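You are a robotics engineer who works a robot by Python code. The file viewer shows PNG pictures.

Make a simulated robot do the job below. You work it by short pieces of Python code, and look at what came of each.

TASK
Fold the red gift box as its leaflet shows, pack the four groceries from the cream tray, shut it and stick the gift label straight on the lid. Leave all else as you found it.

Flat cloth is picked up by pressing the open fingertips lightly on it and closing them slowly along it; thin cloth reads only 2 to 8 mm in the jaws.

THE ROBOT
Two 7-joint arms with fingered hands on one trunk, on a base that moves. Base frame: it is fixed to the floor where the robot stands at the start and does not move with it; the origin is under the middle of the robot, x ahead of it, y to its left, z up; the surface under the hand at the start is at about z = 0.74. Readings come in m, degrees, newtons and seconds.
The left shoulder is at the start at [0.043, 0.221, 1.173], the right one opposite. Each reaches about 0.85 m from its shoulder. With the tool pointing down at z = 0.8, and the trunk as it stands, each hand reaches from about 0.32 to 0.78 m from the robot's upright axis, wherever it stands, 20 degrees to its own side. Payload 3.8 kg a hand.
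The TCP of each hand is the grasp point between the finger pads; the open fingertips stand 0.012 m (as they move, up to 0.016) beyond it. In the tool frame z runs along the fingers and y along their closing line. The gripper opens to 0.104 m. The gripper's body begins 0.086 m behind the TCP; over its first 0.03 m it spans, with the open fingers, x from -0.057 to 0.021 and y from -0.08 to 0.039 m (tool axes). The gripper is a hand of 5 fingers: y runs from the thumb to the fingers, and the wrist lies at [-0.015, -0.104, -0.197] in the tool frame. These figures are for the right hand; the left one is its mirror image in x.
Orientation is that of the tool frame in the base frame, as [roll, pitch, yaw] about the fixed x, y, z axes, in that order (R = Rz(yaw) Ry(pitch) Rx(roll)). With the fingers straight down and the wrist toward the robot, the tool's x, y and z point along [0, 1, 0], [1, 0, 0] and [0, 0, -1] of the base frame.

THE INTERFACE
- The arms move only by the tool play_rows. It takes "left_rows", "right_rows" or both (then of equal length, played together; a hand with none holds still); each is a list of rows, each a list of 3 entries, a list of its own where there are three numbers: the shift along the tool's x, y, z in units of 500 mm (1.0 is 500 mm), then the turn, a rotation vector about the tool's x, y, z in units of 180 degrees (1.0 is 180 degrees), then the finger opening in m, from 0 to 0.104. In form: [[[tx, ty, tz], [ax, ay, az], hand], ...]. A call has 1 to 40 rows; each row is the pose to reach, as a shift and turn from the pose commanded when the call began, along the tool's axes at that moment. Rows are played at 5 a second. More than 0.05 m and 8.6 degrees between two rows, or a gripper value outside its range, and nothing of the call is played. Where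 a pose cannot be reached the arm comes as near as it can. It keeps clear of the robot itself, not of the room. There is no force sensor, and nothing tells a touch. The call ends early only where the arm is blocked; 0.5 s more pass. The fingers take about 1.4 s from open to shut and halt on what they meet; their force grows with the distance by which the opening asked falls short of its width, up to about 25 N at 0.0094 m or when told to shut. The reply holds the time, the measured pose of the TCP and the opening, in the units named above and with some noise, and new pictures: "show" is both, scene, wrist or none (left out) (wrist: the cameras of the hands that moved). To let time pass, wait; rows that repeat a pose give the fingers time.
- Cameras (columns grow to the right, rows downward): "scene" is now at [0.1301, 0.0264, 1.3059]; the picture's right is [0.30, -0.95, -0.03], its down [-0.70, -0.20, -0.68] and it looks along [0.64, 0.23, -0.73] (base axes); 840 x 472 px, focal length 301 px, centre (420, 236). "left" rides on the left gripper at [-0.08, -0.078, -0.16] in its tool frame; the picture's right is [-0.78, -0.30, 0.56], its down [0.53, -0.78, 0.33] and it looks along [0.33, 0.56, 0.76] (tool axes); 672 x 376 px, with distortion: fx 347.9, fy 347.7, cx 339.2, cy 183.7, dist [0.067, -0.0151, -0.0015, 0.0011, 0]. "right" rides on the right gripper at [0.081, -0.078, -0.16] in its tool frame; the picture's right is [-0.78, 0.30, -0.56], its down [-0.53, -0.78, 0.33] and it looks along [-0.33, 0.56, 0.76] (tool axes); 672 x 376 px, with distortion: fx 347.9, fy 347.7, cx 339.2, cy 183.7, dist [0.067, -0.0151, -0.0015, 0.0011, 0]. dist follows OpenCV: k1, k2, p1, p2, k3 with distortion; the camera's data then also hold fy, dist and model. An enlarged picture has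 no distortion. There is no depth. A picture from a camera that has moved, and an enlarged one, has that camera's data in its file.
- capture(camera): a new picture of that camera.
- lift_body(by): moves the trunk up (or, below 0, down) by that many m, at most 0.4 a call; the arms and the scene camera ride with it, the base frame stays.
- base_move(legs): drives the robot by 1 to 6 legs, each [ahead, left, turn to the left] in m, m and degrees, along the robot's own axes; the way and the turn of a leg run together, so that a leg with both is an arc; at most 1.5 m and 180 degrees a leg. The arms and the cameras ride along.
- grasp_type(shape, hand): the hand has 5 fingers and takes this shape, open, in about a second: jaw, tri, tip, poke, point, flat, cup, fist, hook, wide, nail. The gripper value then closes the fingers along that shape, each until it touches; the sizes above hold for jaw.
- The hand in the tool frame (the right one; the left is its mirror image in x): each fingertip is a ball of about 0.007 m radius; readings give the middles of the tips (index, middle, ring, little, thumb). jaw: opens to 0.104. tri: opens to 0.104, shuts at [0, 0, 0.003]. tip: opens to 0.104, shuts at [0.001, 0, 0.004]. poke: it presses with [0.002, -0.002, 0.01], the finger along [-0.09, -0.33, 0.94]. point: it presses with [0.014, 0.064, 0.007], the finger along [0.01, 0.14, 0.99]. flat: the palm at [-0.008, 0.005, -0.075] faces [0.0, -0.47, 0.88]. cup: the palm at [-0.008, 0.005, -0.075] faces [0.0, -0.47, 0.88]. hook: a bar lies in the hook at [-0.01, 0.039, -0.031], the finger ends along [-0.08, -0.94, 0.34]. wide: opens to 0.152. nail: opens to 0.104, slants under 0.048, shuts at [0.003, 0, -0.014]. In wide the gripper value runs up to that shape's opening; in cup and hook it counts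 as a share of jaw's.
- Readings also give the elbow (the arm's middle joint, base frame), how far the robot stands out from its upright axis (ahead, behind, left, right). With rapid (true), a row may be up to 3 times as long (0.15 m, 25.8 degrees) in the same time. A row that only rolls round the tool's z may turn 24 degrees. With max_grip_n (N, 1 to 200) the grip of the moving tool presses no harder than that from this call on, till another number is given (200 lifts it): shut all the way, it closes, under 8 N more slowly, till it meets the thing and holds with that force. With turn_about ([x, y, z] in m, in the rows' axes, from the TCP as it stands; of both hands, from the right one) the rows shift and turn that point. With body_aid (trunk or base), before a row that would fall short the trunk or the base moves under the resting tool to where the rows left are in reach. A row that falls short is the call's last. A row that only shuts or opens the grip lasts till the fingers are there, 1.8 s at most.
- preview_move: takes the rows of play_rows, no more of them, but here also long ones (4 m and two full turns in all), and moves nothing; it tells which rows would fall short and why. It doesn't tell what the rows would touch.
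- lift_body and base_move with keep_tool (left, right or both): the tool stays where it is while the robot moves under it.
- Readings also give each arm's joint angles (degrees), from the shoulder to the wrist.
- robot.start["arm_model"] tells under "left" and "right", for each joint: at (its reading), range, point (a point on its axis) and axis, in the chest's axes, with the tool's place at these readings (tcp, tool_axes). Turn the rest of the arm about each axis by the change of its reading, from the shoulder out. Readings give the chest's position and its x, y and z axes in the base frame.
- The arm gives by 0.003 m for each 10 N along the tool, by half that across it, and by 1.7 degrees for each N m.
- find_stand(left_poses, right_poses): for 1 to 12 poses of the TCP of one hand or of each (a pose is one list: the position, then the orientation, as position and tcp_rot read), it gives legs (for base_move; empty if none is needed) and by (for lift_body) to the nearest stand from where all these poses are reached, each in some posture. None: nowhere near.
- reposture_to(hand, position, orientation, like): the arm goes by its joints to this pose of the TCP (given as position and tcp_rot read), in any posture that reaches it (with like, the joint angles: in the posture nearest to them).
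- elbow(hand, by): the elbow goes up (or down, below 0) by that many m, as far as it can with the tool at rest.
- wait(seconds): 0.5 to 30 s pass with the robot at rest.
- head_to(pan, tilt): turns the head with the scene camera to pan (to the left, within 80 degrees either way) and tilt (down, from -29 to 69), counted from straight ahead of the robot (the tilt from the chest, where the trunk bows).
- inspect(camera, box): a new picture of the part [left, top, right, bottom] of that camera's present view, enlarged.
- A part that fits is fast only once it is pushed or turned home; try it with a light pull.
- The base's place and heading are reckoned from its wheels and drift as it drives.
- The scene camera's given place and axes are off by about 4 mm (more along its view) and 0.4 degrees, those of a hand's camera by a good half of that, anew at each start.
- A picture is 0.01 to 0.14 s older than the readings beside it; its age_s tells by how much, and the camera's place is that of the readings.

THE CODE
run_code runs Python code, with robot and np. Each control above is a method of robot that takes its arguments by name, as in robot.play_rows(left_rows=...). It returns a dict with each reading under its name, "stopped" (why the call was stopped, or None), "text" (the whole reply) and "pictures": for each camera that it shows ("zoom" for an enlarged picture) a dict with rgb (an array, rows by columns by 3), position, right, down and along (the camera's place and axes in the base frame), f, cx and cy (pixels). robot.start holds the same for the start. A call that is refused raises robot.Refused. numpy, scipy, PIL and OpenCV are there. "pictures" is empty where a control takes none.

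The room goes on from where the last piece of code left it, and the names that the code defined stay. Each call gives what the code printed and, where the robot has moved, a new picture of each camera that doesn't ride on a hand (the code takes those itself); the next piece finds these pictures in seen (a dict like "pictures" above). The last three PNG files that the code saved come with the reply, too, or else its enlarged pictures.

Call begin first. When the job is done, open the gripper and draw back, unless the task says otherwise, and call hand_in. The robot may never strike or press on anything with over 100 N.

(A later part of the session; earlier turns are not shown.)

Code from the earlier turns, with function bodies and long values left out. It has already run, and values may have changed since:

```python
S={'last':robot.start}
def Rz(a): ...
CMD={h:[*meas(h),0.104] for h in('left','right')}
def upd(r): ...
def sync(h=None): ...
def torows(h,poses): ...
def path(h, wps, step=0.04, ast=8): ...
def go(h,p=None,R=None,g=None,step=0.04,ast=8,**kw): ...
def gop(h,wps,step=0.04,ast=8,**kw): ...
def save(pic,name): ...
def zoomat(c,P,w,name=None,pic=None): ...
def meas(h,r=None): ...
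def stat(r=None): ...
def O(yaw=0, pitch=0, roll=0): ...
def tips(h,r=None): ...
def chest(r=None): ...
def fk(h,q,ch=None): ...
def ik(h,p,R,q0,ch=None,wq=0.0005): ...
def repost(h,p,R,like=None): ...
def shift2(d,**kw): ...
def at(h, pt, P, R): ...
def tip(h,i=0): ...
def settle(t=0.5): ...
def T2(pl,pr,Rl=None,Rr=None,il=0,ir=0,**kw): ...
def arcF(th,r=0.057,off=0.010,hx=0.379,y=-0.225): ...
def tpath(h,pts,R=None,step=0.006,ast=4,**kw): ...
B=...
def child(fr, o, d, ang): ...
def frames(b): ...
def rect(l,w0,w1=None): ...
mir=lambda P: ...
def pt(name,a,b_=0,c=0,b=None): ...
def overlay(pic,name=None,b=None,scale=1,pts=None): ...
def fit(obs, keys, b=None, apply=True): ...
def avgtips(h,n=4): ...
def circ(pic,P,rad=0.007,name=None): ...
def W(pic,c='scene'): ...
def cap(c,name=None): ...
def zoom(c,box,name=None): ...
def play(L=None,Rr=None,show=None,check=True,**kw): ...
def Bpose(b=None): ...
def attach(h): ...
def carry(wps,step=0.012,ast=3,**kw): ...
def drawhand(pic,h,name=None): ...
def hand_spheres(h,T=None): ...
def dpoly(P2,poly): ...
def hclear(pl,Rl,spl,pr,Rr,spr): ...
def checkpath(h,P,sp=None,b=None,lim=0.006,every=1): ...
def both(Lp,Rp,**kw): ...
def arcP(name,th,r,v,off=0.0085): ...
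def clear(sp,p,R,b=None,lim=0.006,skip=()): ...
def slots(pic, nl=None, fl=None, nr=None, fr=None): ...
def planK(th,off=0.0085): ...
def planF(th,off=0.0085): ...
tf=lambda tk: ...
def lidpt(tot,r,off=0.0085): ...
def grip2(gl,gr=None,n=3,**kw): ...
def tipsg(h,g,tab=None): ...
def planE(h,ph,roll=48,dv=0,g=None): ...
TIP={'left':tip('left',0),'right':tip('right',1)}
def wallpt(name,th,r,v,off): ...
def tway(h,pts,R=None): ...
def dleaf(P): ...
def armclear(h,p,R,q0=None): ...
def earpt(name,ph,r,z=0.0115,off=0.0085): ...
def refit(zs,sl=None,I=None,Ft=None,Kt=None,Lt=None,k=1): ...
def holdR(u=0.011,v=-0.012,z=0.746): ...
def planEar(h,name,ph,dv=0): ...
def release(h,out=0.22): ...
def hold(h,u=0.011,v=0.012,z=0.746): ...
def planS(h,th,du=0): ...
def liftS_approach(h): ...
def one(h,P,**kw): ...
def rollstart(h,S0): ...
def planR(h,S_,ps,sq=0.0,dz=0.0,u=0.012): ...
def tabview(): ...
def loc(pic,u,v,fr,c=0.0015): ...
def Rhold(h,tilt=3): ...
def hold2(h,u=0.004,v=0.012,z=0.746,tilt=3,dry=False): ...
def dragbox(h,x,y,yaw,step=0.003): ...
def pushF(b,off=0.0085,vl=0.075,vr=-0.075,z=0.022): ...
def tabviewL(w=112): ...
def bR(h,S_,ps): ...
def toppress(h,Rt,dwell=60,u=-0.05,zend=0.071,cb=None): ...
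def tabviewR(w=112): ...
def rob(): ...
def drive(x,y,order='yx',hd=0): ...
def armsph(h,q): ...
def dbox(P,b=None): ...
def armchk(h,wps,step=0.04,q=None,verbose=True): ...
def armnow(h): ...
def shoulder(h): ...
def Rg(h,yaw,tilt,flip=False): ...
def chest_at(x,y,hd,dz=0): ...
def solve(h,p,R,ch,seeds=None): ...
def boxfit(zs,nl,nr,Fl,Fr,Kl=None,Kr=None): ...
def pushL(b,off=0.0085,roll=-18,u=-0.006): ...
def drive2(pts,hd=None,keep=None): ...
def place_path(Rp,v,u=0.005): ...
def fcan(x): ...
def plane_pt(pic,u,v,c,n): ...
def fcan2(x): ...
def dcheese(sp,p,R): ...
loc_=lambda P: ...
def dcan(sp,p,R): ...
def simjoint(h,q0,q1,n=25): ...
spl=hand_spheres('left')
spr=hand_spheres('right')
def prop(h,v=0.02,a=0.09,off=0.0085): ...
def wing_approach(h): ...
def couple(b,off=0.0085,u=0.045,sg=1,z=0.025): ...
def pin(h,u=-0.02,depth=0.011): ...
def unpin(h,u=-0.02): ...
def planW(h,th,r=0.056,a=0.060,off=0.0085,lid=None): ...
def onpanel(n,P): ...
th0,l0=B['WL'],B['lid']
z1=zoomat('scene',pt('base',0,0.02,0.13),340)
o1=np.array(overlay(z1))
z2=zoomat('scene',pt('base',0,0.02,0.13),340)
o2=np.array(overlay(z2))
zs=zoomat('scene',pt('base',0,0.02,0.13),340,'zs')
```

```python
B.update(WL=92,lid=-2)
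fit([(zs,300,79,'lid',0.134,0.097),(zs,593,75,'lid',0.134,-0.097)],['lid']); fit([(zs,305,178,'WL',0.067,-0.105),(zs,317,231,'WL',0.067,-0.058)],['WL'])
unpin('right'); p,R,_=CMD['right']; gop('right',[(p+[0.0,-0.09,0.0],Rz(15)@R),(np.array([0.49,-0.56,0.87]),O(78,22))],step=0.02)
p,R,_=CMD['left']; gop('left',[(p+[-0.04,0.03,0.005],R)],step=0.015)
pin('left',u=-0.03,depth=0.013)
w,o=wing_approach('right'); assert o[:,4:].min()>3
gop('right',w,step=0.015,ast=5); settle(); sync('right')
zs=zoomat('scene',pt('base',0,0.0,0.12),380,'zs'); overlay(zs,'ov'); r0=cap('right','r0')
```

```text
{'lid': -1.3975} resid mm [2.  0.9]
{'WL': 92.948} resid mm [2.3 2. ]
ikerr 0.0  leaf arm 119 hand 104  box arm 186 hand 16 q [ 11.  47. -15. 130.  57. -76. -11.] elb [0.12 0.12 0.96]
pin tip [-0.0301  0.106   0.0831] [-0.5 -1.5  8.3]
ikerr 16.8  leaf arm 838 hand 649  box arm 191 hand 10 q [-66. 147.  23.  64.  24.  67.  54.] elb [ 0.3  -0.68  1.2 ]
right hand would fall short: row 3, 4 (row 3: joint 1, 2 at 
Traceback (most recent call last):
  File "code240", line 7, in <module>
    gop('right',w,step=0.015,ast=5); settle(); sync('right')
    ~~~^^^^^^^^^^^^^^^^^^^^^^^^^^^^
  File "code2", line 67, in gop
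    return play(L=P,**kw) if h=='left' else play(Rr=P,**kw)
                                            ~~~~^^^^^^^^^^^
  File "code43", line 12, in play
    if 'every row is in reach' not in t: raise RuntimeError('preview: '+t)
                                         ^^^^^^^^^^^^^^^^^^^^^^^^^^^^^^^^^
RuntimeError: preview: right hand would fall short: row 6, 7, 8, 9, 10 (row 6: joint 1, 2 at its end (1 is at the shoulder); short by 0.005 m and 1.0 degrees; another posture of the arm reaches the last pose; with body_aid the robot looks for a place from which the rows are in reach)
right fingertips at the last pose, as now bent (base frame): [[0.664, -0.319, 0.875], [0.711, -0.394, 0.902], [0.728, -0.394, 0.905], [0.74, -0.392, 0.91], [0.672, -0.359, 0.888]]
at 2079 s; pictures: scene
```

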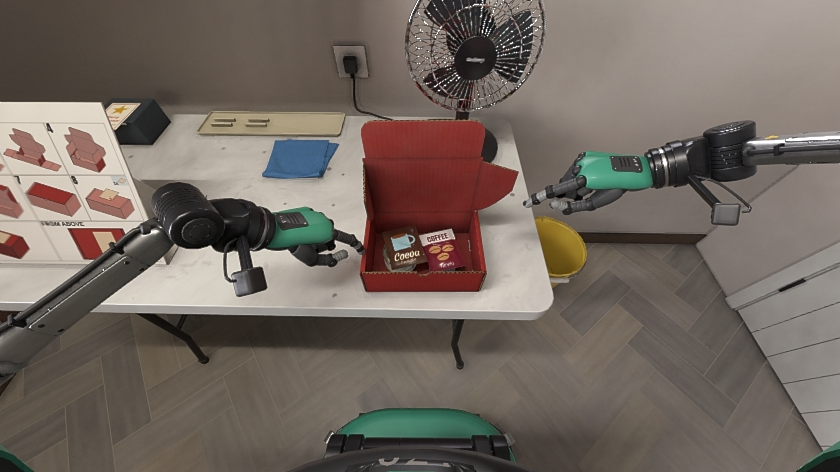

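```python
stat()
zs=zoomat('scene',pt('base',0,0.0,0.12),340,'zs'); overlay(zs,'ov'); zl=zoomat('left',pt('base',-0.04,0.104,0.078),130,'zl')
```

```text
left [ 0.4175 -0.1541  0.8246] [ -0.2   1.  -53.1] g 0.0 err mm [-0.5 -1.5  8.3] ang 2.0 J [12.0, 55.6, -22.0, 128.0, 59.0, -63.7, -9.1] elb [0.12 0.15 0.99]
right [ 0.4897 -0.5614  0.8688] [ -0.  -22.1  77.9] g 0.0001 err mm [-0.3 -1.4 -1.2] ang 0.1 J [-52.2, 123.9, 20.8, 90.5, 11.6, 51.5, 59.5] elb [ 0.22 -0.77  1.22]
t 2079.2 stopped None chest [ 0.028 -0.304  1.164]
at 2079 s; pictures: zs.png, ov.png, zl.png
```

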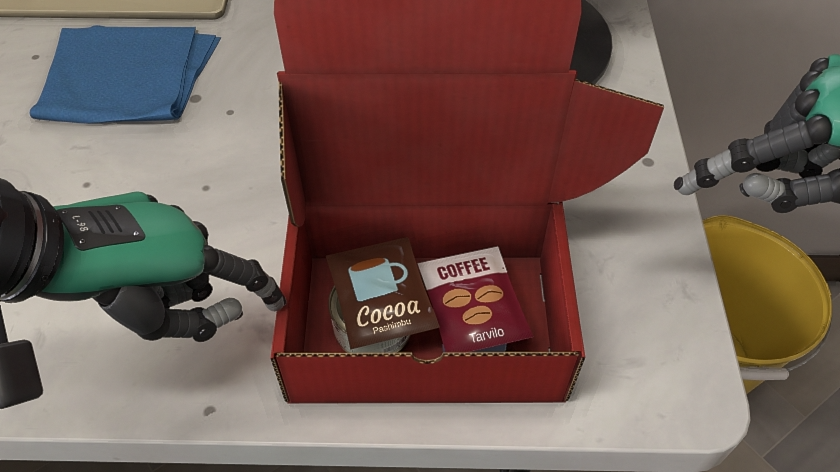

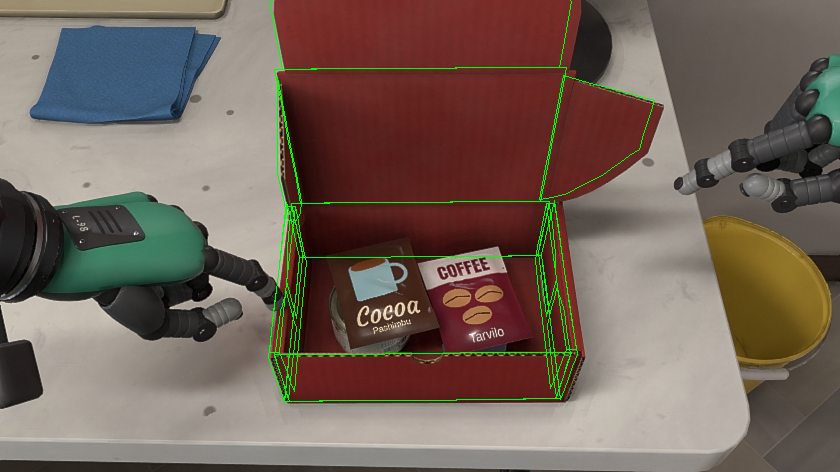

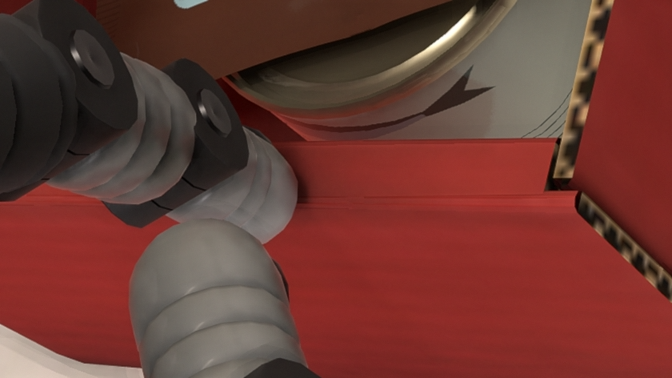

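```python
unpin('left')
w=[(np.array([0.38,-0.76,0.87]),O(55,22))]; print(robot.preview_move(right_rows=torows('right',path('right',w)))['text'][:200])
gop('right',w,step=0.03); settle(); stat()
q0=S['last']['right_joint angles']
for p1,R1 in ((np.array([0.40,-0.75,0.82]),O(50,22)),(np.array([0.36,-0.80,0.80]),O(20,22))):
    q1,e,a=ik('right',p1,R1,[10,50,-10,100,90,-70,-50],wq=0.002); print(q1.round(),e); o=simjoint('right',q0,q1)
```

```text
every row is in reach
right fingertips at the last pose, as now bent (base frame): [[0.565, -0.583, 0.892], [0.555, -0.672, 0.919], [0.569, -0.682, 0.923], [0.579, -0.688, 0.927], [0.546, -0.62, 0.905
left [ 0.4175 -0.1547  0.8457] [  0.   3. -53.] g 0.0962 err mm [-0.4 -0.1 -0.6] ang 0.0 J [16.0, 55.4, -22.0, 130.0, 59.9, -69.7, -6.2] elb [0.13 0.15 0.99]
right [ 0.3815 -0.7609  0.8685] [  0.1 -21.9  55.2] g 0.0001 err mm [ 1.5 -0.9 -1.5] ang 0.2 J [1.7, 111.6, -44.1, 92.8, 16.4, 58.0, 50.8] elb [ 0.08 -0.8   1.24]
t 2083.6 stopped None chest [ 0.029 -0.304  1.163]
[-11.  42.  33.  91. 102. -80. -78.] 0.00548889214500646
tool range [ 0.38 -0.84  0.8 ] [ 0.57 -0.75  0.87] leaf/box/table [0.857 0.225 0.058]
[-24.  26.  47. 103.  91. -64. -64.] 0.006203678132480101
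tool range [ 0.36 -0.81  0.8 ] [ 0.57 -0.73  0.87] leaf/box/table [0.856 0.19  0.074]
at 2084 s; pictures: scene
```

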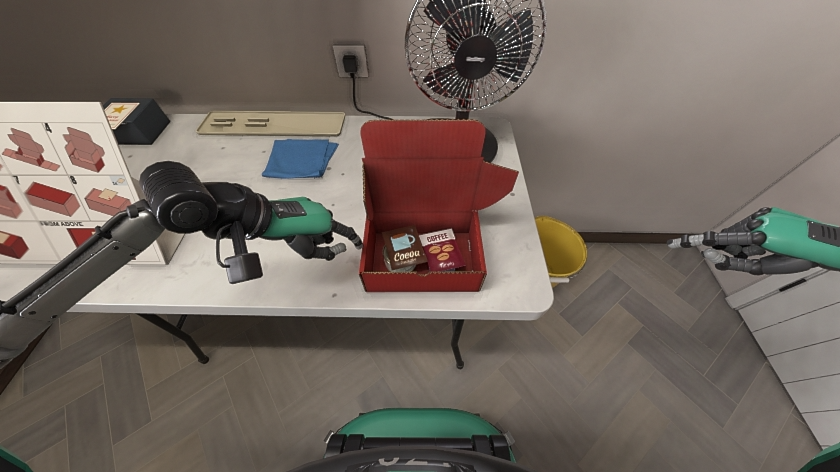

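```python
p1,R1=np.array([0.40,-0.75,0.82]),O(50,22); q1,e,a=ik('right',p1,R1,[10,50,-10,100,90,-70,-50],wq=0.002)
repost('right',p1,R1,like=q1); settle(); sync('right'); stat()
boxfit(zs,(286,401),(568,402),(279,354),(577,354),None,(548,203))
gop('right',[(np.array([0.49,-0.60,0.84]),O(75,22))],step=0.03); settle(); stat()
w,o=wing_approach('right'); assert o[:,4:].min()>3
gop('right',w,step=0.015,ast=5); settle(); sync('right')
Rt=Rz(B['yaw'])@O(-52,-3); u=-0.03
tpath('left',[(pt('base',u,0.104,0.092),Rt)],step=0.005); settle(); sync('left'); tpath('left',[(pt('base',u,0.104,0.086),Rt),pt('base',u,0.106,0.072)],step=0.003); settle()
print('pin tip',np.round(loc_(tips('left')[0]),4),np.round((meas('left')[0]-CMD['left'][0])*1000,1))
zs=zoomat('scene',pt('base',0,0.0,0.12),380,'zs'); overlay(zs,'ov'); zl=zoomat('left',pt('base',-0.04,0.104,0.078),130,'zl')
```

```text
left [ 0.4174 -0.1547  0.8456] [  0.   3. -53.] g 0.0962 err mm [-0.5 -0.1 -0.7] ang 0.0 J [15.8, 55.3, -22.2, 129.8, 59.8, -69.5, -6.3] elb [0.14 0.15 0.99]
right [ 0.3995 -0.7499  0.8194] [  0.2 -22.   50. ] g 0.0001 err mm [0. 0. 0.] ang 0.0 J [-10.7, 41.3, 33.5, 90.8, 101.6, -80.9, -77.6] elb [ 0.02 -0.73  0.95]
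t 2087.6 stopped None chest [ 0.029 -0.304  1.164]
{'x': 0.4715, 'y': -0.3232, 'yaw': -1.7815} resid mm [2.7 2.4 0.3 0.7 0.5]
left [ 0.4175 -0.1546  0.8455] [  0.   3. -53.] g 0.0962 err mm [-0.4 -0.  -0.8] ang 0.0 J [15.8, 55.3, -22.2, 129.8, 59.8, -69.5, -6.3] elb [0.14 0.15 0.99]
right [ 0.4894 -0.5986  0.8405] [ -0.3 -21.7  74.9] g 0.0001 err mm [-0.6  1.4  0.5] ang 0.5 J [20.2, 41.0, 0.6, 85.9, 97.6, -86.4, -76.2] elb [ 0.14 -0.72  0.95]
t 2089.7 stopped None chest [ 0.029 -0.304  1.164]
ikerr 0.0  leaf arm 823 hand 654  box arm 180 hand 10 q [ 55.  27. -19.  49.  91. -99. -91.] elb [ 0.27 -0.66  1.  ]
every row is in reach
right fingertips at the last pose, as 
pin tip [-0.0284  0.1044  0.0805] [ 1.5 -0.2  6.4]
at 2097 s; pictures: scene, zs.png, ov.png, zl.png
```

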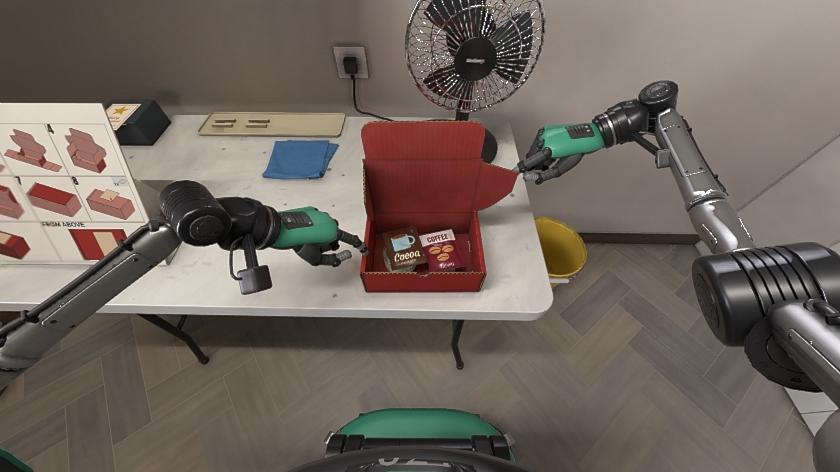

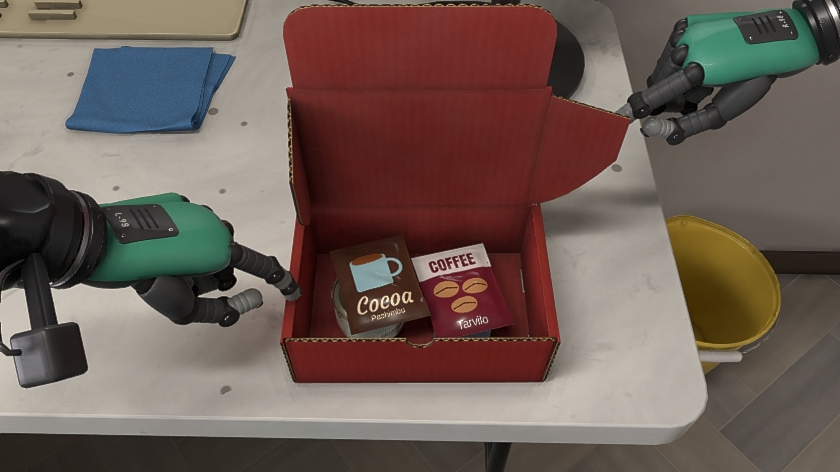

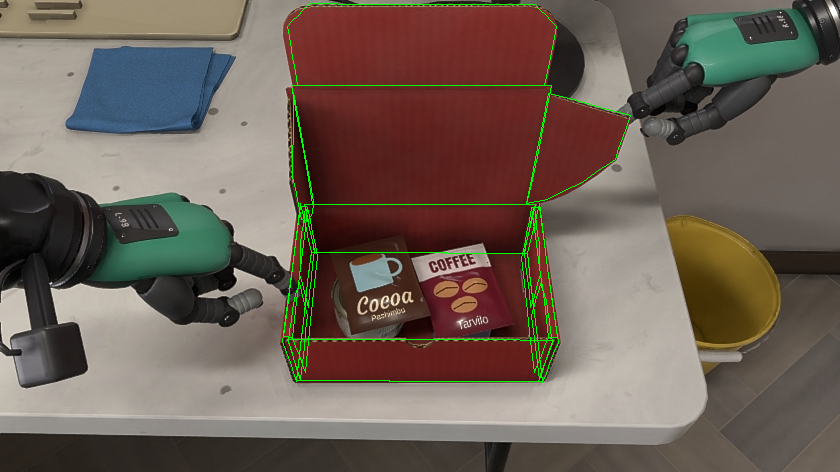

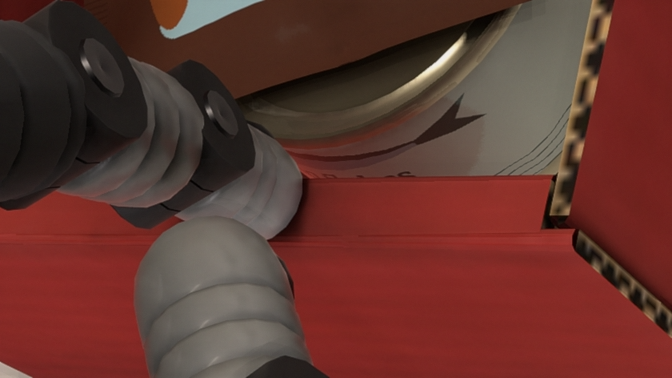

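```python
tpath('left',[(pt('base',u,0.1065,0.070),Rt)],step=0.003)
gop('right',[planW('right',0,off=0.011)]+[planW('right',th,lid=np.interp(th,[0,20,45,70],[0,9,10,6])) for th in np.arange(0,66,4)],step=0.005,ast=4); settle()
B.update(WR=64,lid=7); zs=zoomat('scene',pt('base',0,-0.02,0.13),340,'zs'); overlay(zs,'ov')
```

```text
at 2104 s; pictures: scene, zs.png, ov.png
```

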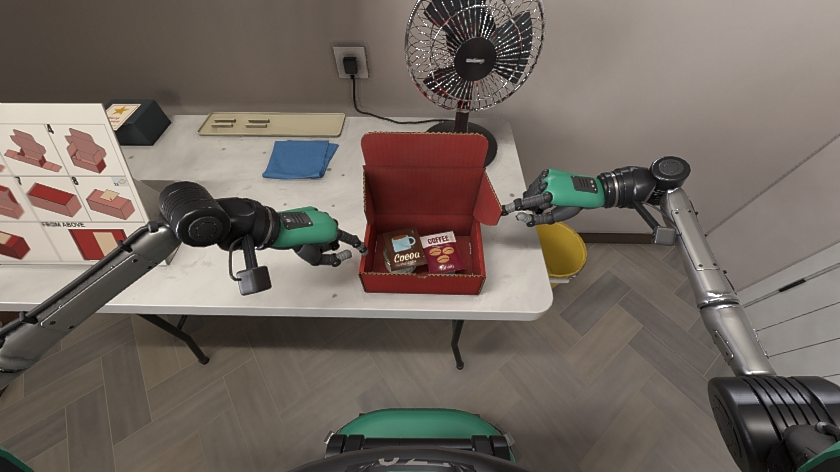

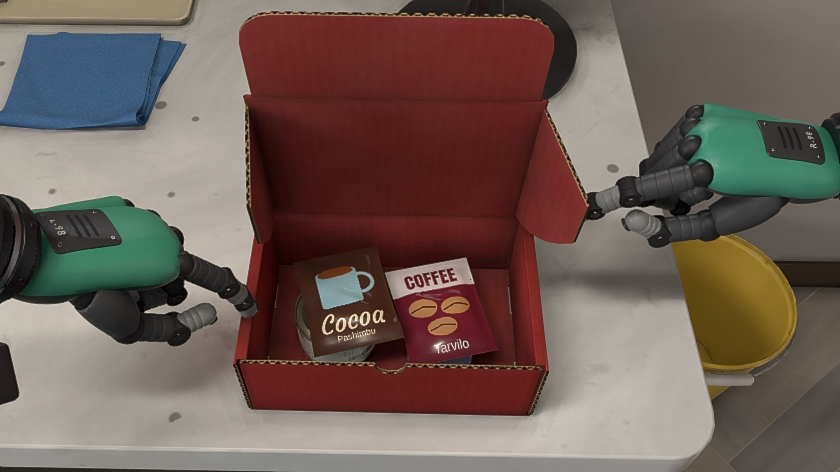

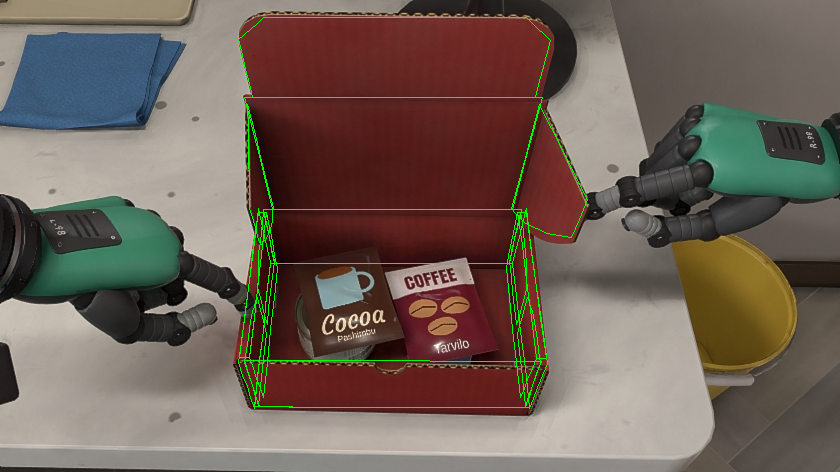

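```python
boxfit(zs,(250,408),(532,415),(242,361),(540,366))
gop('right',[planW('right',th,lid=np.interp(th,[65,95,130],[6,1,-3])) for th in np.arange(68,130,4)],step=0.005,ast=4); settle(1)
B.update(WR=128,lid=-3); z2=zoomat('scene',pt('base',0,-0.02,0.13),340); overlay(z2,'ov')
gop('right',[planW('right',th,lid=0) for th in np.arange(120,59,-10)],step=0.008,ast=5); settle(1)
zs=zoomat('scene',pt('base',0,-0.02,0.13),340,'zs')
```

```text
{'x': 0.4686, 'y': -0.3232, 'yaw': -2.9588} resid mm [2.1 2.7 0.5 1.2]
at 2114 s; pictures: scene, ov.png, zs.png
```

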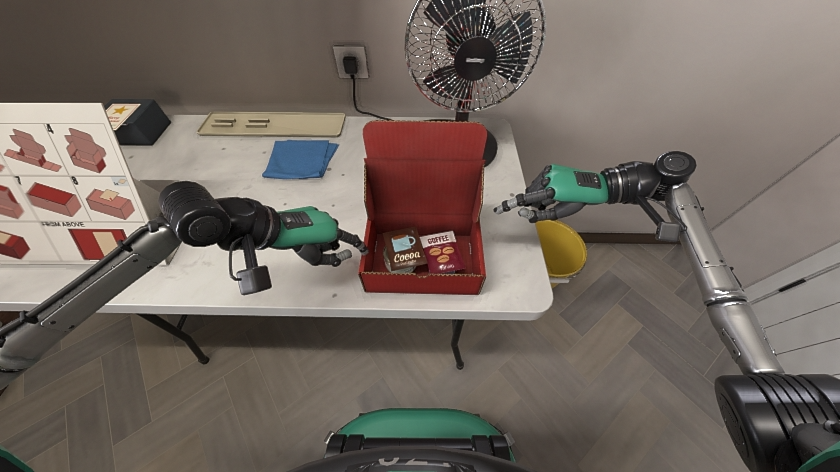

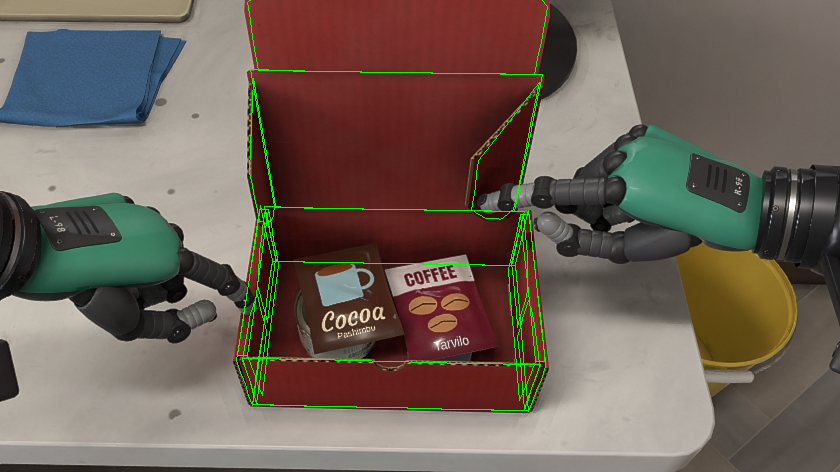

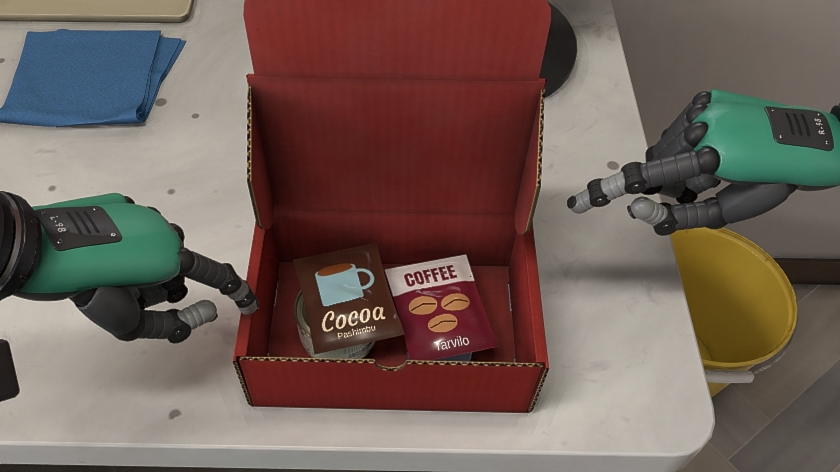

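```python
B.update(WR=90,lid=0)
boxfit(zs,(250,405),(532,412),(242,358),(540,364))
fit([(zs,247,76,'lid',0.134,0.097),(zs,546,79,'lid',0.134,-0.097)],['lid']); fit([(zs,538,179,'WR',0.067,0.105),(zs,527,232,'WR',0.067,0.058)],['WR']); fit([(zs,251,174,'WL',0.067,-0.105),(zs,261,227,'WL',0.067,-0.058)],['WL'])
unpin('left'); p,R,_=CMD['left']; gop('left',[(np.array([0.44,-0.09,0.86]),O(-65,20))],step=0.02)
p,R,_=CMD['right']; gop('right',[(np.array([0.44,-0.56,0.84]),O(60,40))],step=0.02)
rr=upd(robot.lift_body(by=0.07)); settle(); sync(); stat()
def planT(th,ph,v=0.055,r=0.054,off=0.0085):
    b=dict(B); b.update(tuck=th,lid=ph)
    R=Rz(B['yaw'])@O(-np.interp(th+ph,[0,45,100],[98,88,72]),np.interp(th+ph,[0,45,100],[42,38,30]))
    return at('left',TIP['left'],pt('tuck',r,v,-off,b=b),R),R
def propT(ph=10,a=0.108,v=0.03,off=0.0085):
    b=dict(B); b['lid']=ph; R=Rz(B['yaw'])@O(22,72)
    return at('right',TIP['right'],pt('lid',a,v,off,b=b),R),R
for th,ph in ((-10,0),(0,0),(0,10),(30,10),(60,10),(80,10),(95,10)):
    b=dict(B); b.update(tuck=max(th,0),lid=ph); p,R=planT(th,ph)
    print(th,ph,np.round(p,3),clear(spl,p,R,b,lim=0.008),clear(spr,*propT(),b,lim=0.012),hclear(p,R,spl,*propT(),spr),solve('left',p,R,chest(),seeds=([40,50,-30,80,90,-60,-60],))[:4])
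print(solve('right',*propT(),chest(),seeds=([-10,10,-10,120,40,-20,-40],)))
```

```text
{'x': 0.4683, 'y': -0.3232, 'yaw': -3.0528} resid mm [2.1 2.6 0.4 0.8]
{'lid': -0.5351} resid mm [1.9 1.7]
{'WR': 93.7743} resid mm [4.4 0.3]
{'WL': 93.7506} resid mm [4.2 0.2]
left [ 0.4408 -0.0893  0.9292] [ -0.  -20.3 -65.1] g 0.0 err mm [0. 0. 0.] ang 0.0 J [-4.4, 48.3, 4.3, 112.8, 94.8, -63.7, -56.0] elb [0.07 0.14 1.04]
right [ 0.4407 -0.558   0.9077] [  0.  -40.1  59.9] g 0.0961 err mm [0. 0. 0.] ang 0.0 J [-3.4, 24.2, 17.9, 99.3, 99.7, -76.6, -77.3] elb [ 0.04 -0.65  0.97]
t 2119.8 stopped None chest [ 0.011 -0.303  1.235]
-10 0 [ 0.583 -0.23   0.961] [] ['F:wrist 7'] (82, 'index', 'index') (array([ 61.,  14., -26.,  29., 107., -98., -98.]), np.float64(0.0), np.float64(0.0), 'd 0.615')
0 0 [ 0.573 -0.23   0.963] ['tuck:indexTip -0'] ['F:wrist 7'] (80, 'index', 'index') (array([ 57.,  17., -26.,  38., 109., -96., -95.]), np.float64(0.0), np.float64(0.0), 'd 0.606')
0 10 [ 0.539 -0.226  0.963] ['tuck:indexTip 0'] ['F:wrist 7', 'lid:indexTip 0'] (72, 'index', 'index') (array([ 45.,  25., -27.,  61., 114., -89., -86.]), np.float64(0.0), np.float64(0.0), 'd 0.565')
30 10 [ 0.507 -0.221  0.957] ['tuck:indexTip 0'] ['F:wrist 7', 'lid:indexTip 0'] (65, 'index', 'index') (array([ 34.,  34., -26.,  81., 114., -77., -79.]), np.float64(0.0), np.float64(0.0), 'd 0.512')
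60 10 [ 0.479 -0.215  0.941] ['tuck:indexTip 0'] ['F:wrist 7', 'lid:indexTip 0'] (51, 'index', 'index') (array([ 23.,  41., -25.,  96., 111., -64., -73.]), np.float64(0.0), np.float64(0.0), 'd 0.461')
80 10 [ 0.467 -0.213  0.926] ['tuck:indexTip 0'] ['F:wrist 7', 'lid:indexTip 0'] (39, 'index', 'index') (array([ 18.,  45., -25., 103., 107., -55., -68.]), np.float64(0.0), np.float64(0.0), 'd 0.435')
95 10 [ 0.464 -0.212  0.913] ['tuck:indexTip 0'] ['F:wrist 7', 'lid:indexTip 0', 'tuck:index 4'] (31, 'index', 'index') (array([ 16.,  47., -26., 104., 104., -51., -66.]), np.float64(0.0), np.float64(0.0), 'd 0.427')
(array([ -3.,  11., -34.,  85.,  26.,  37., -22.]), np.float64(0.0), np.float64(0.0), 'd 0.496', 'elb', array([ 0.03, -0.56,  0.94]), 'leaf 578 box 59')
at 2120 s; pictures: scene
```

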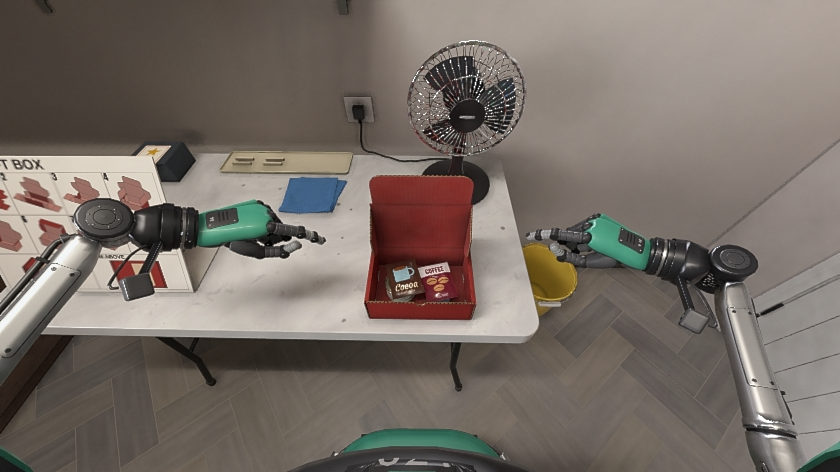

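```python
def propT(ph=10,a=0.106,v=0.035,off=0.0085,yaw=38,pit=66):
    b=dict(B); b['lid']=ph; R=Rz(B['yaw'])@O(yaw,pit)
    return at('right',TIP['right'],pt('lid',a,v,off,b=b),R),R
for yaw,pit in ((22,66),(30,66),(38,66),(30,62)):
    b=dict(B); b.update(tuck=92,lid=10); p,R=propT(yaw=yaw,pit=pit)
    print(yaw,pit,clear(spr,p,R,b,lim=0.02))
    o=armchk('right',[(p+[-0.07,-0.14,0.0],O(45,55)),(p+[-0.05,-0.03,0],R),(p,R)],step=0.02)
p0,R0=planT(0,0,off=0.022)
wl=[(np.array([0.50,-0.12,0.98]),O(-85,35)),(p0+[0,0.075,0.012],R0),(p0,R0)]; o=armchk('left',wl,step=0.015); print(robot.preview_move(left_rows=torows('left',path('left',wl)))['text'][:200])
```

```text
22 66 ['lid:indexTip 0', 'tuck:middle 2']
ikerr 0.0  leaf arm 582 hand 470  box arm 71 hand 20 q [ -17.  -23.   -2.   92.  123.  -36. -147.] elb [-0.02 -0.41  0.97]
30 66 ['F:wrist 14', 'lid:indexTip 1', 'tuck:index 3', 'WR:palm 10', 'SR:wrist 19', 'PR:wrist 17', 'IR:wrist 18']
ikerr 0.0  leaf arm 605 hand 470  box arm 52 hand 14 q [ -13.  -23.    3.   92.  109.  -43. -132.] elb [-0.   -0.41  0.97]
38 66 ['F:wrist 7', 'lid:indexTip 1', 'tuck:index 4', 'FR:wrist 11', 'WR:palm -7', 'SR:wrist 7', 'PR:wrist 6', 'IR:wrist 7']
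ikerr 0.0  leaf arm 626 hand 470  box arm 37 hand 5 q [  -8.  -21.    7.   89.  101.  -51. -122.] elb [ 0.02 -0.42  0.96]
30 62 ['lid:indexTip 1', 'tuck:middle -1', 'WR:palm 10']
ikerr 0.0  leaf arm 611 hand 470  box arm 62 hand 18 q [ -15.  -23.    2.   96.  101.  -39. -124.] elb [-0.01 -0.41  0.97]
ikerr 1.5  leaf arm 97 hand 82  box arm 174 hand 11 q [  64.   13.  -28.   25.  108.  -98. -100.] elb [ 0.32 -0.04  1.11]
left hand would fall short: row 7 (row 7: the arm is stretched; short by 0.004 m and 1.0 degrees; another posture of the arm reaches the last pose; with body_aid the robot looks for a place from which
at 2120 s; pictures: scene
```

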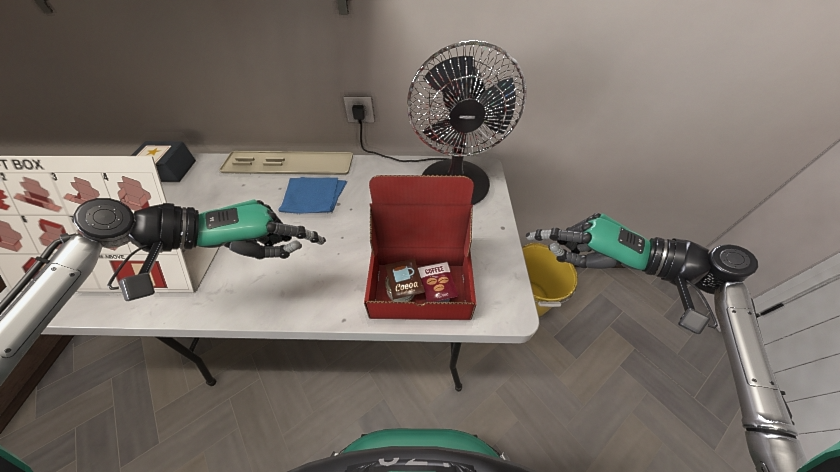

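```python
drive2([(0.045,-0.304)])
def propT(ph=10,a=0.105,v=0.04,off=0.0085,yaw=24,pit=68):
    b=dict(B); b['lid']=ph; R=Rz(B['yaw'])@O(yaw,pit)
    return at('right',TIP['right'],pt('lid',a,v,off,b=b),R),R
p,R=propT()
wr=tway('right',[(pt('base',-0.06,-0.17,0.185),O(48,52)),(pt('base',-0.055,-0.03,0.185),O(28,64))])+[propT(off=0.02)]
o=armchk('right',wr,step=0.015); print(robot.preview_move(right_rows=torows('right',path('right',wr)))['text'][:200]); assert o[:,4:].min()>8
gop('right',wr,step=0.02,ast=4); settle(); sync('right'); go('right',*propT(),step=0.006); settle()
p0,R0=planT(0,0,off=0.022)
wl=[(np.array([0.51,-0.12,0.98]),O(-85,35)),(p0+[0,0.07,0.012],R0),(p0,R0)]; o=armchk('left',wl,step=0.015); assert o[:,4:].min()>8
gop('left',wl,step=0.018,ast=5); settle(); sync('left'); stat()
zs=zoomat('scene',pt('base',0,0.02,0.15),340,'zs'); overlay(zs,'ov'); la=cap('left','la')
```

```text
robot [ 0.044 -0.303 -1.6  ]
ikerr 0.0  leaf arm 583 hand 465  box arm 72 hand 21 q [ -21.  -23.   -3.   94.  124.  -41. -148.] elb [-0.01 -0.41  0.98]
right hand would fall short: row 10 (row 10: the arm would meet the robot's body; short by 0.037 m and 3.0 degrees; another posture of the arm reaches the last pose; with body_aid the robot looks for 
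Traceback (most recent call last):
  File "code248", line 8, in <module>
    gop('right',wr,step=0.02,ast=4); settle(); sync('right'); go('right',*propT(),step=0.006); settle()
    ~~~^^^^^^^^^^^^^^^^^^^^^^^^^^^^
  File "code2", line 67, in gop
    return play(L=P,**kw) if h=='left' else play(Rr=P,**kw)
                                            ~~~~^^^^^^^^^^^
  File "code43", line 12, in play
    if 'every row is in reach' not in t: raise RuntimeError('preview: '+t)
                                         ^^^^^^^^^^^^^^^^^^^^^^^^^^^^^^^^^
RuntimeError: preview: right hand would fall short: row 18, 19 (row 18: the arm would meet the robot's body; short by 0.018 m and 1.0 degrees; another posture of the arm reaches the last pose; with body_aid the robot looks for a place from which the rows are in reach)
right fingertips at the last pose, as now bent (base frame): [[0.556, -0.152, 0.917], [0.505, -0.216, 0.874], [0.51, -0.232, 0.873], [0.513, -0.245, 0.875], [0.524, -0.17, 0.897]]
at 2122 s; pictures: scene
```

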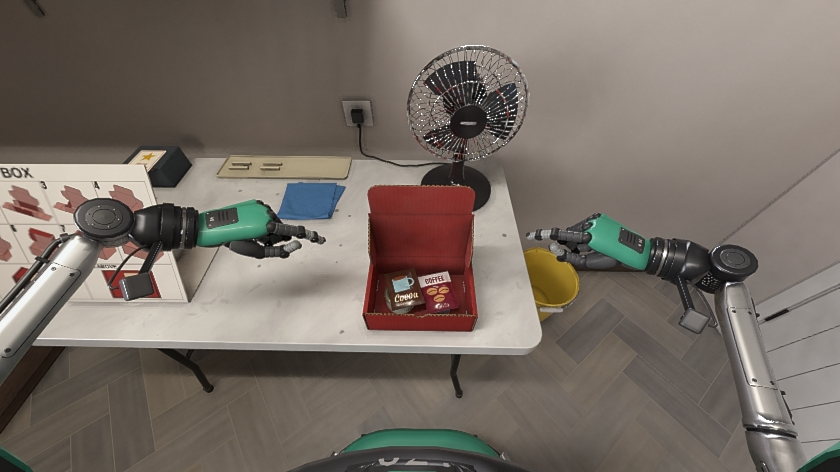

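```python
stat()
for nm,wps in dict(
 a=[(pt('base',-0.03,-0.20,0.19),O(25,30)),(pt('base',-0.04,-0.19,0.19),O(0,50)),(pt('base',-0.055,-0.15,0.185),O(0,66)),(pt('base',-0.055,-0.02,0.185),O(15,68))],
 b=[(pt('base',-0.05,-0.20,0.19),O(20,30)),(pt('base',-0.055,-0.10,0.19),O(10,45)),(pt('base',-0.055,-0.02,0.185),O(10,68))],
 c=[(pt('base',-0.05,-0.18,0.19),O(35,35)),(pt('base',-0.055,-0.03,0.19),O(20,45)),(pt('base',-0.04,0.01,0.185),O(20,68))]).items():
    wr=tway('right',wps)+[propT(off=0.02),propT()]
    P=path('right',wr,0.03,6); print(nm,len(P)); o=armchk('right',wr,step=0.015); print(robot.preview_move(right_rows=torows('right',P))['text'][:140])
```

```text
left [ 0.4674 -0.0909  0.9299] [ -0.1 -20.3 -65.2] g 0.0 err mm [0. 0. 0.] ang 0.0 J [-4.4, 48.3, 4.4, 112.9, 94.8, -63.7, -56.0] elb [0.09 0.13 1.04]
right [ 0.4665 -0.5599  0.9098] [  0.  -40.1  59.8] g 0.0961 err mm [0. 0. 0.] ang 0.0 J [-3.4, 24.2, 17.9, 99.3, 99.7, -76.6, -77.3] elb [ 0.06 -0.65  0.97]
t 2121.8 stopped None chest [ 0.034 -0.304  1.234]
a 26
ikerr 0.0  leaf arm 580 hand 465  box arm 62 hand 13 q [ -19.  -19.   -6.   93.  131.  -37. -151.] elb [-0.01 -0.43  0.97]
right hand would fall short: row 20, 21 (row 20: the arm would meet the robot's body; short by 0.008 m and 1.0 degrees; another posture of t
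b 20
ikerr 0.0  leaf arm 580 hand 465  box arm 62 hand 13 q [ -19.  -17.   -8.   93.  134.  -36. -154.] elb [-0.01 -0.44  0.96]
right hand would fall short: row 15 (row 15: the arm would meet the robot's body; short by 0.015 m and 4.0 degrees; another posture of the a
c 19
ikerr 0.0  leaf arm 580 hand 465  box arm 62 hand 13 q [ -19.  -23.   -3.   93.  124.  -40. -148.] elb [-0.01 -0.41  0.97]
every row is in reach
right fingertips at the last pose, as now bent (base frame): [[0.567, -0.15, 0.919], [0.516, -0.214, 0.876], [0.521, -
at 2122 s; pictures: scene
```

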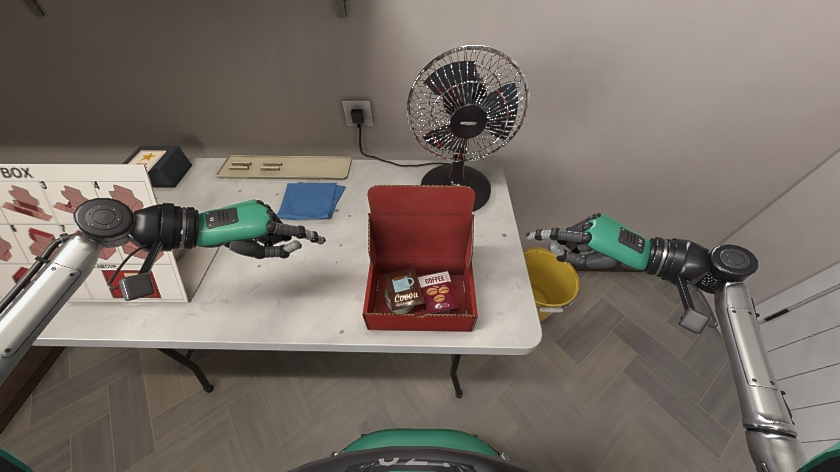

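```python
drive2([(0.044,-0.235)]); armnow('left'); armnow('right')
zs=zoomat('scene',pt('base',0,0.0,0.12),340,'zs'); overlay(zs,'ov')
wr=tway('right',[(pt('base',-0.05,-0.17,0.19),O(35,35)),(pt('base',-0.055,-0.03,0.19),O(20,45)),(pt('base',-0.04,0.01,0.185),O(20,68))])+[propT(off=0.02)]
o=armchk('right',wr,step=0.015); print(robot.preview_move(right_rows=torows('right',path('right',wr,0.03,6)))['text'][:140])
```

```text
robot [ 0.047 -0.236 -1.8  ]
leaf arm 184 hand 167  box arm 361 hand 145
leaf arm 824 hand 628  box arm 245 hand 26
ikerr 0.0  leaf arm 583 hand 465  box arm 72 hand 21 q [ -20.  -22.    7.   97.  116.  -47. -136.] elb [-0.01 -0.35  0.97]
every row is in reach
right fingertips at the last pose, as now bent (base frame): [[0.558, -0.152, 0.917], [0.506, -0.216, 0.875], [0.511,
at 2124 s; pictures: scene, zs.png, ov.png
```

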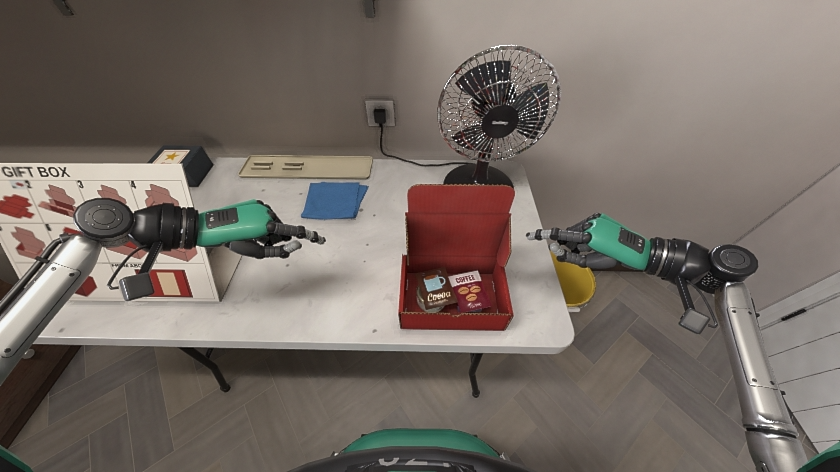

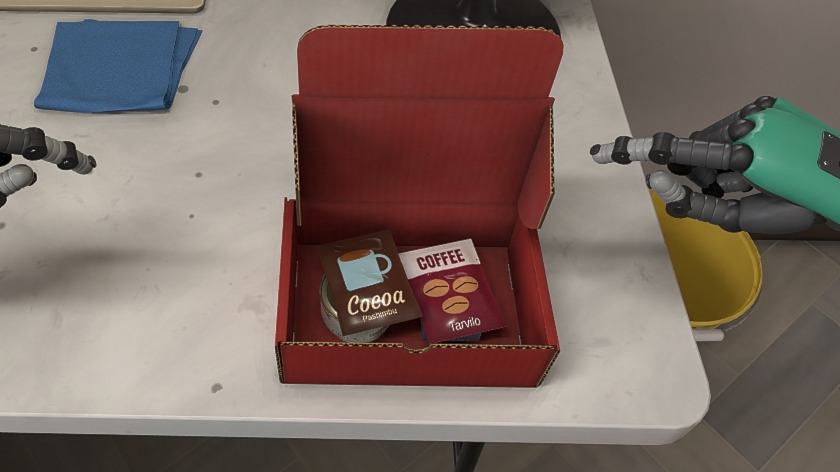

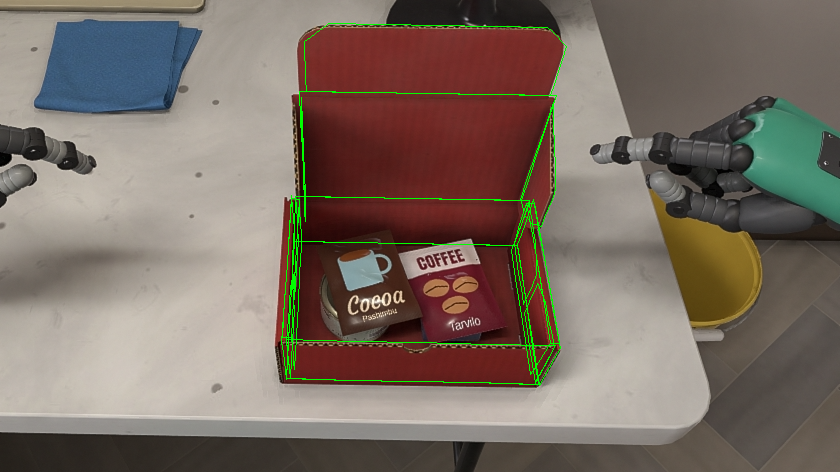

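```python
boxfit(zs,(283,383),(539,387),(283,344),(553,348))
wr=tway('right',[(pt('base',-0.05,-0.17,0.19),O(35,35)),(pt('base',-0.055,-0.03,0.19),O(20,45)),(pt('base',-0.04,0.01,0.185),O(20,68))])+[propT(off=0.02)]
gop('right',wr,step=0.02,ast=4); settle(); sync('right'); go('right',*propT(),step=0.006); settle()
p0,R0=planT(0,0,off=0.022)
wl=[(np.array([0.51,-0.10,0.98]),O(-85,35)),(p0+[0,0.07,0.012],R0),(p0,R0)]; o=armchk('left',wl,step=0.015); assert o[:,4:].min()>8
gop('left',wl,step=0.018,ast=5); settle(); sync('left'); stat()
zs=zoomat('scene',pt('base',0,0.02,0.15),340,'zs'); overlay(zs,'ov'); la=cap('left','la')
```

```text
{'x': 0.4655, 'y': -0.3206, 'yaw': -2.6167} resid mm [0.8 1.7 0.8 0.4]
ikerr 0.0  leaf arm 91 hand 77  box arm 185 hand 11 q [ 50.  12. -24.  50. 105. -90. -88.] elb [0.31 0.03 1.06]
left [ 0.5838 -0.2269  0.9615] [   0.3  -41.9 -100.9] g 0.0 err mm [0. 0. 0.] ang 0.0 J [50.6, 12.1, -23.8, 49.2, 104.1, -89.9, -88.5] elb [0.31 0.03 1.06]
right [ 0.4941 -0.3046  0.8615] [  0.3 -68.3  21. ] g 0.0961 err mm [-0.4 -0.5  0.3] ang 0.3 J [-18.4, -1.3, -9.6, 96.4, 151.1, -32.8, -155.8] elb [-0.01 -0.44  0.95]
t 2137.0 stopped None chest [ 0.035 -0.235  1.235]
at 2137 s; pictures: scene, zs.png, ov.png, la.png
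```

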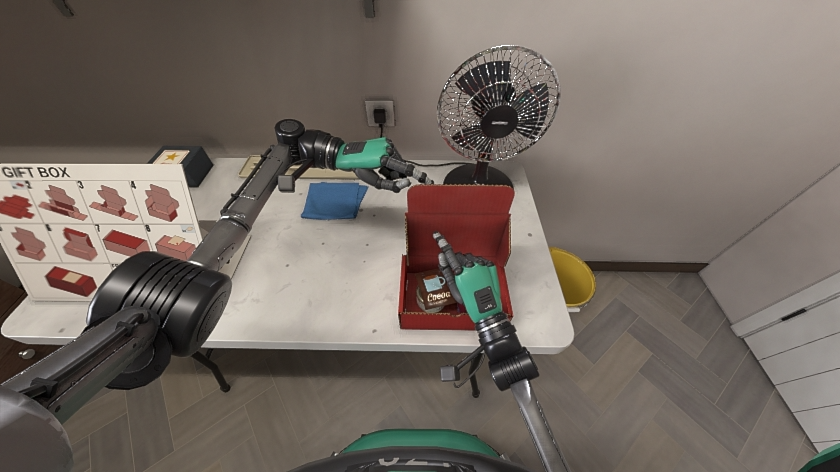

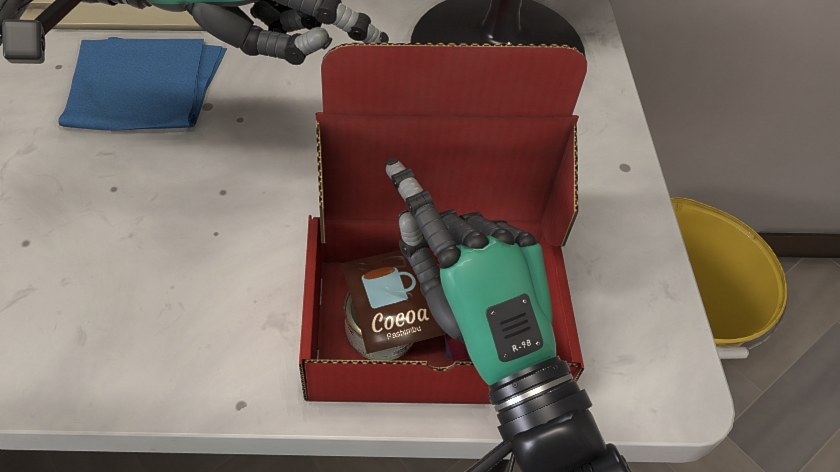

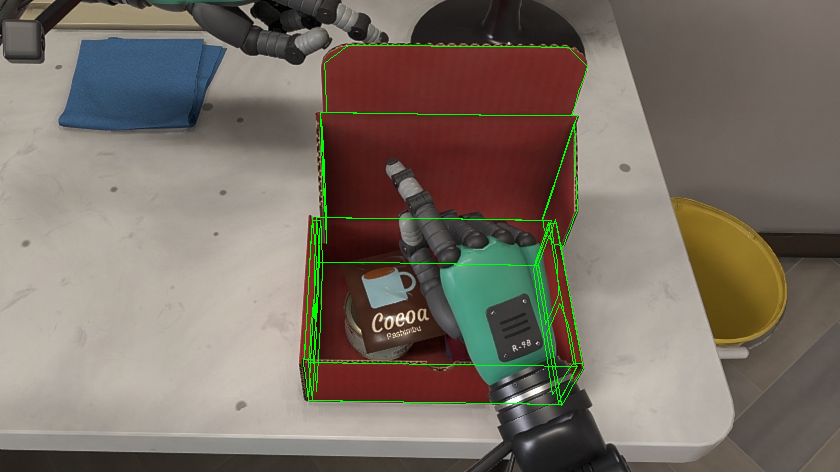

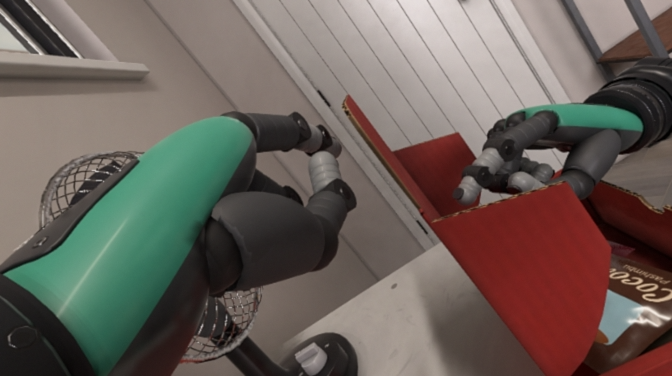

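```python
gop('left',[planT(0,0,off=0.01)]+[planT(0,ph) for ph in (2,4,6,8,10)]+[planT(th,10) for th in np.arange(5,41,5)],step=0.005,ast=4); settle()
B.update(lid=10,tuck=40); zs=zoomat('scene',pt('base',0,0.02,0.15),340,'zs'); overlay(zs,'ov'); la=cap('left'); overlay(la,'la')
```

```text
at 2144 s; pictures: scene, zs.png, ov.png, la.png
```

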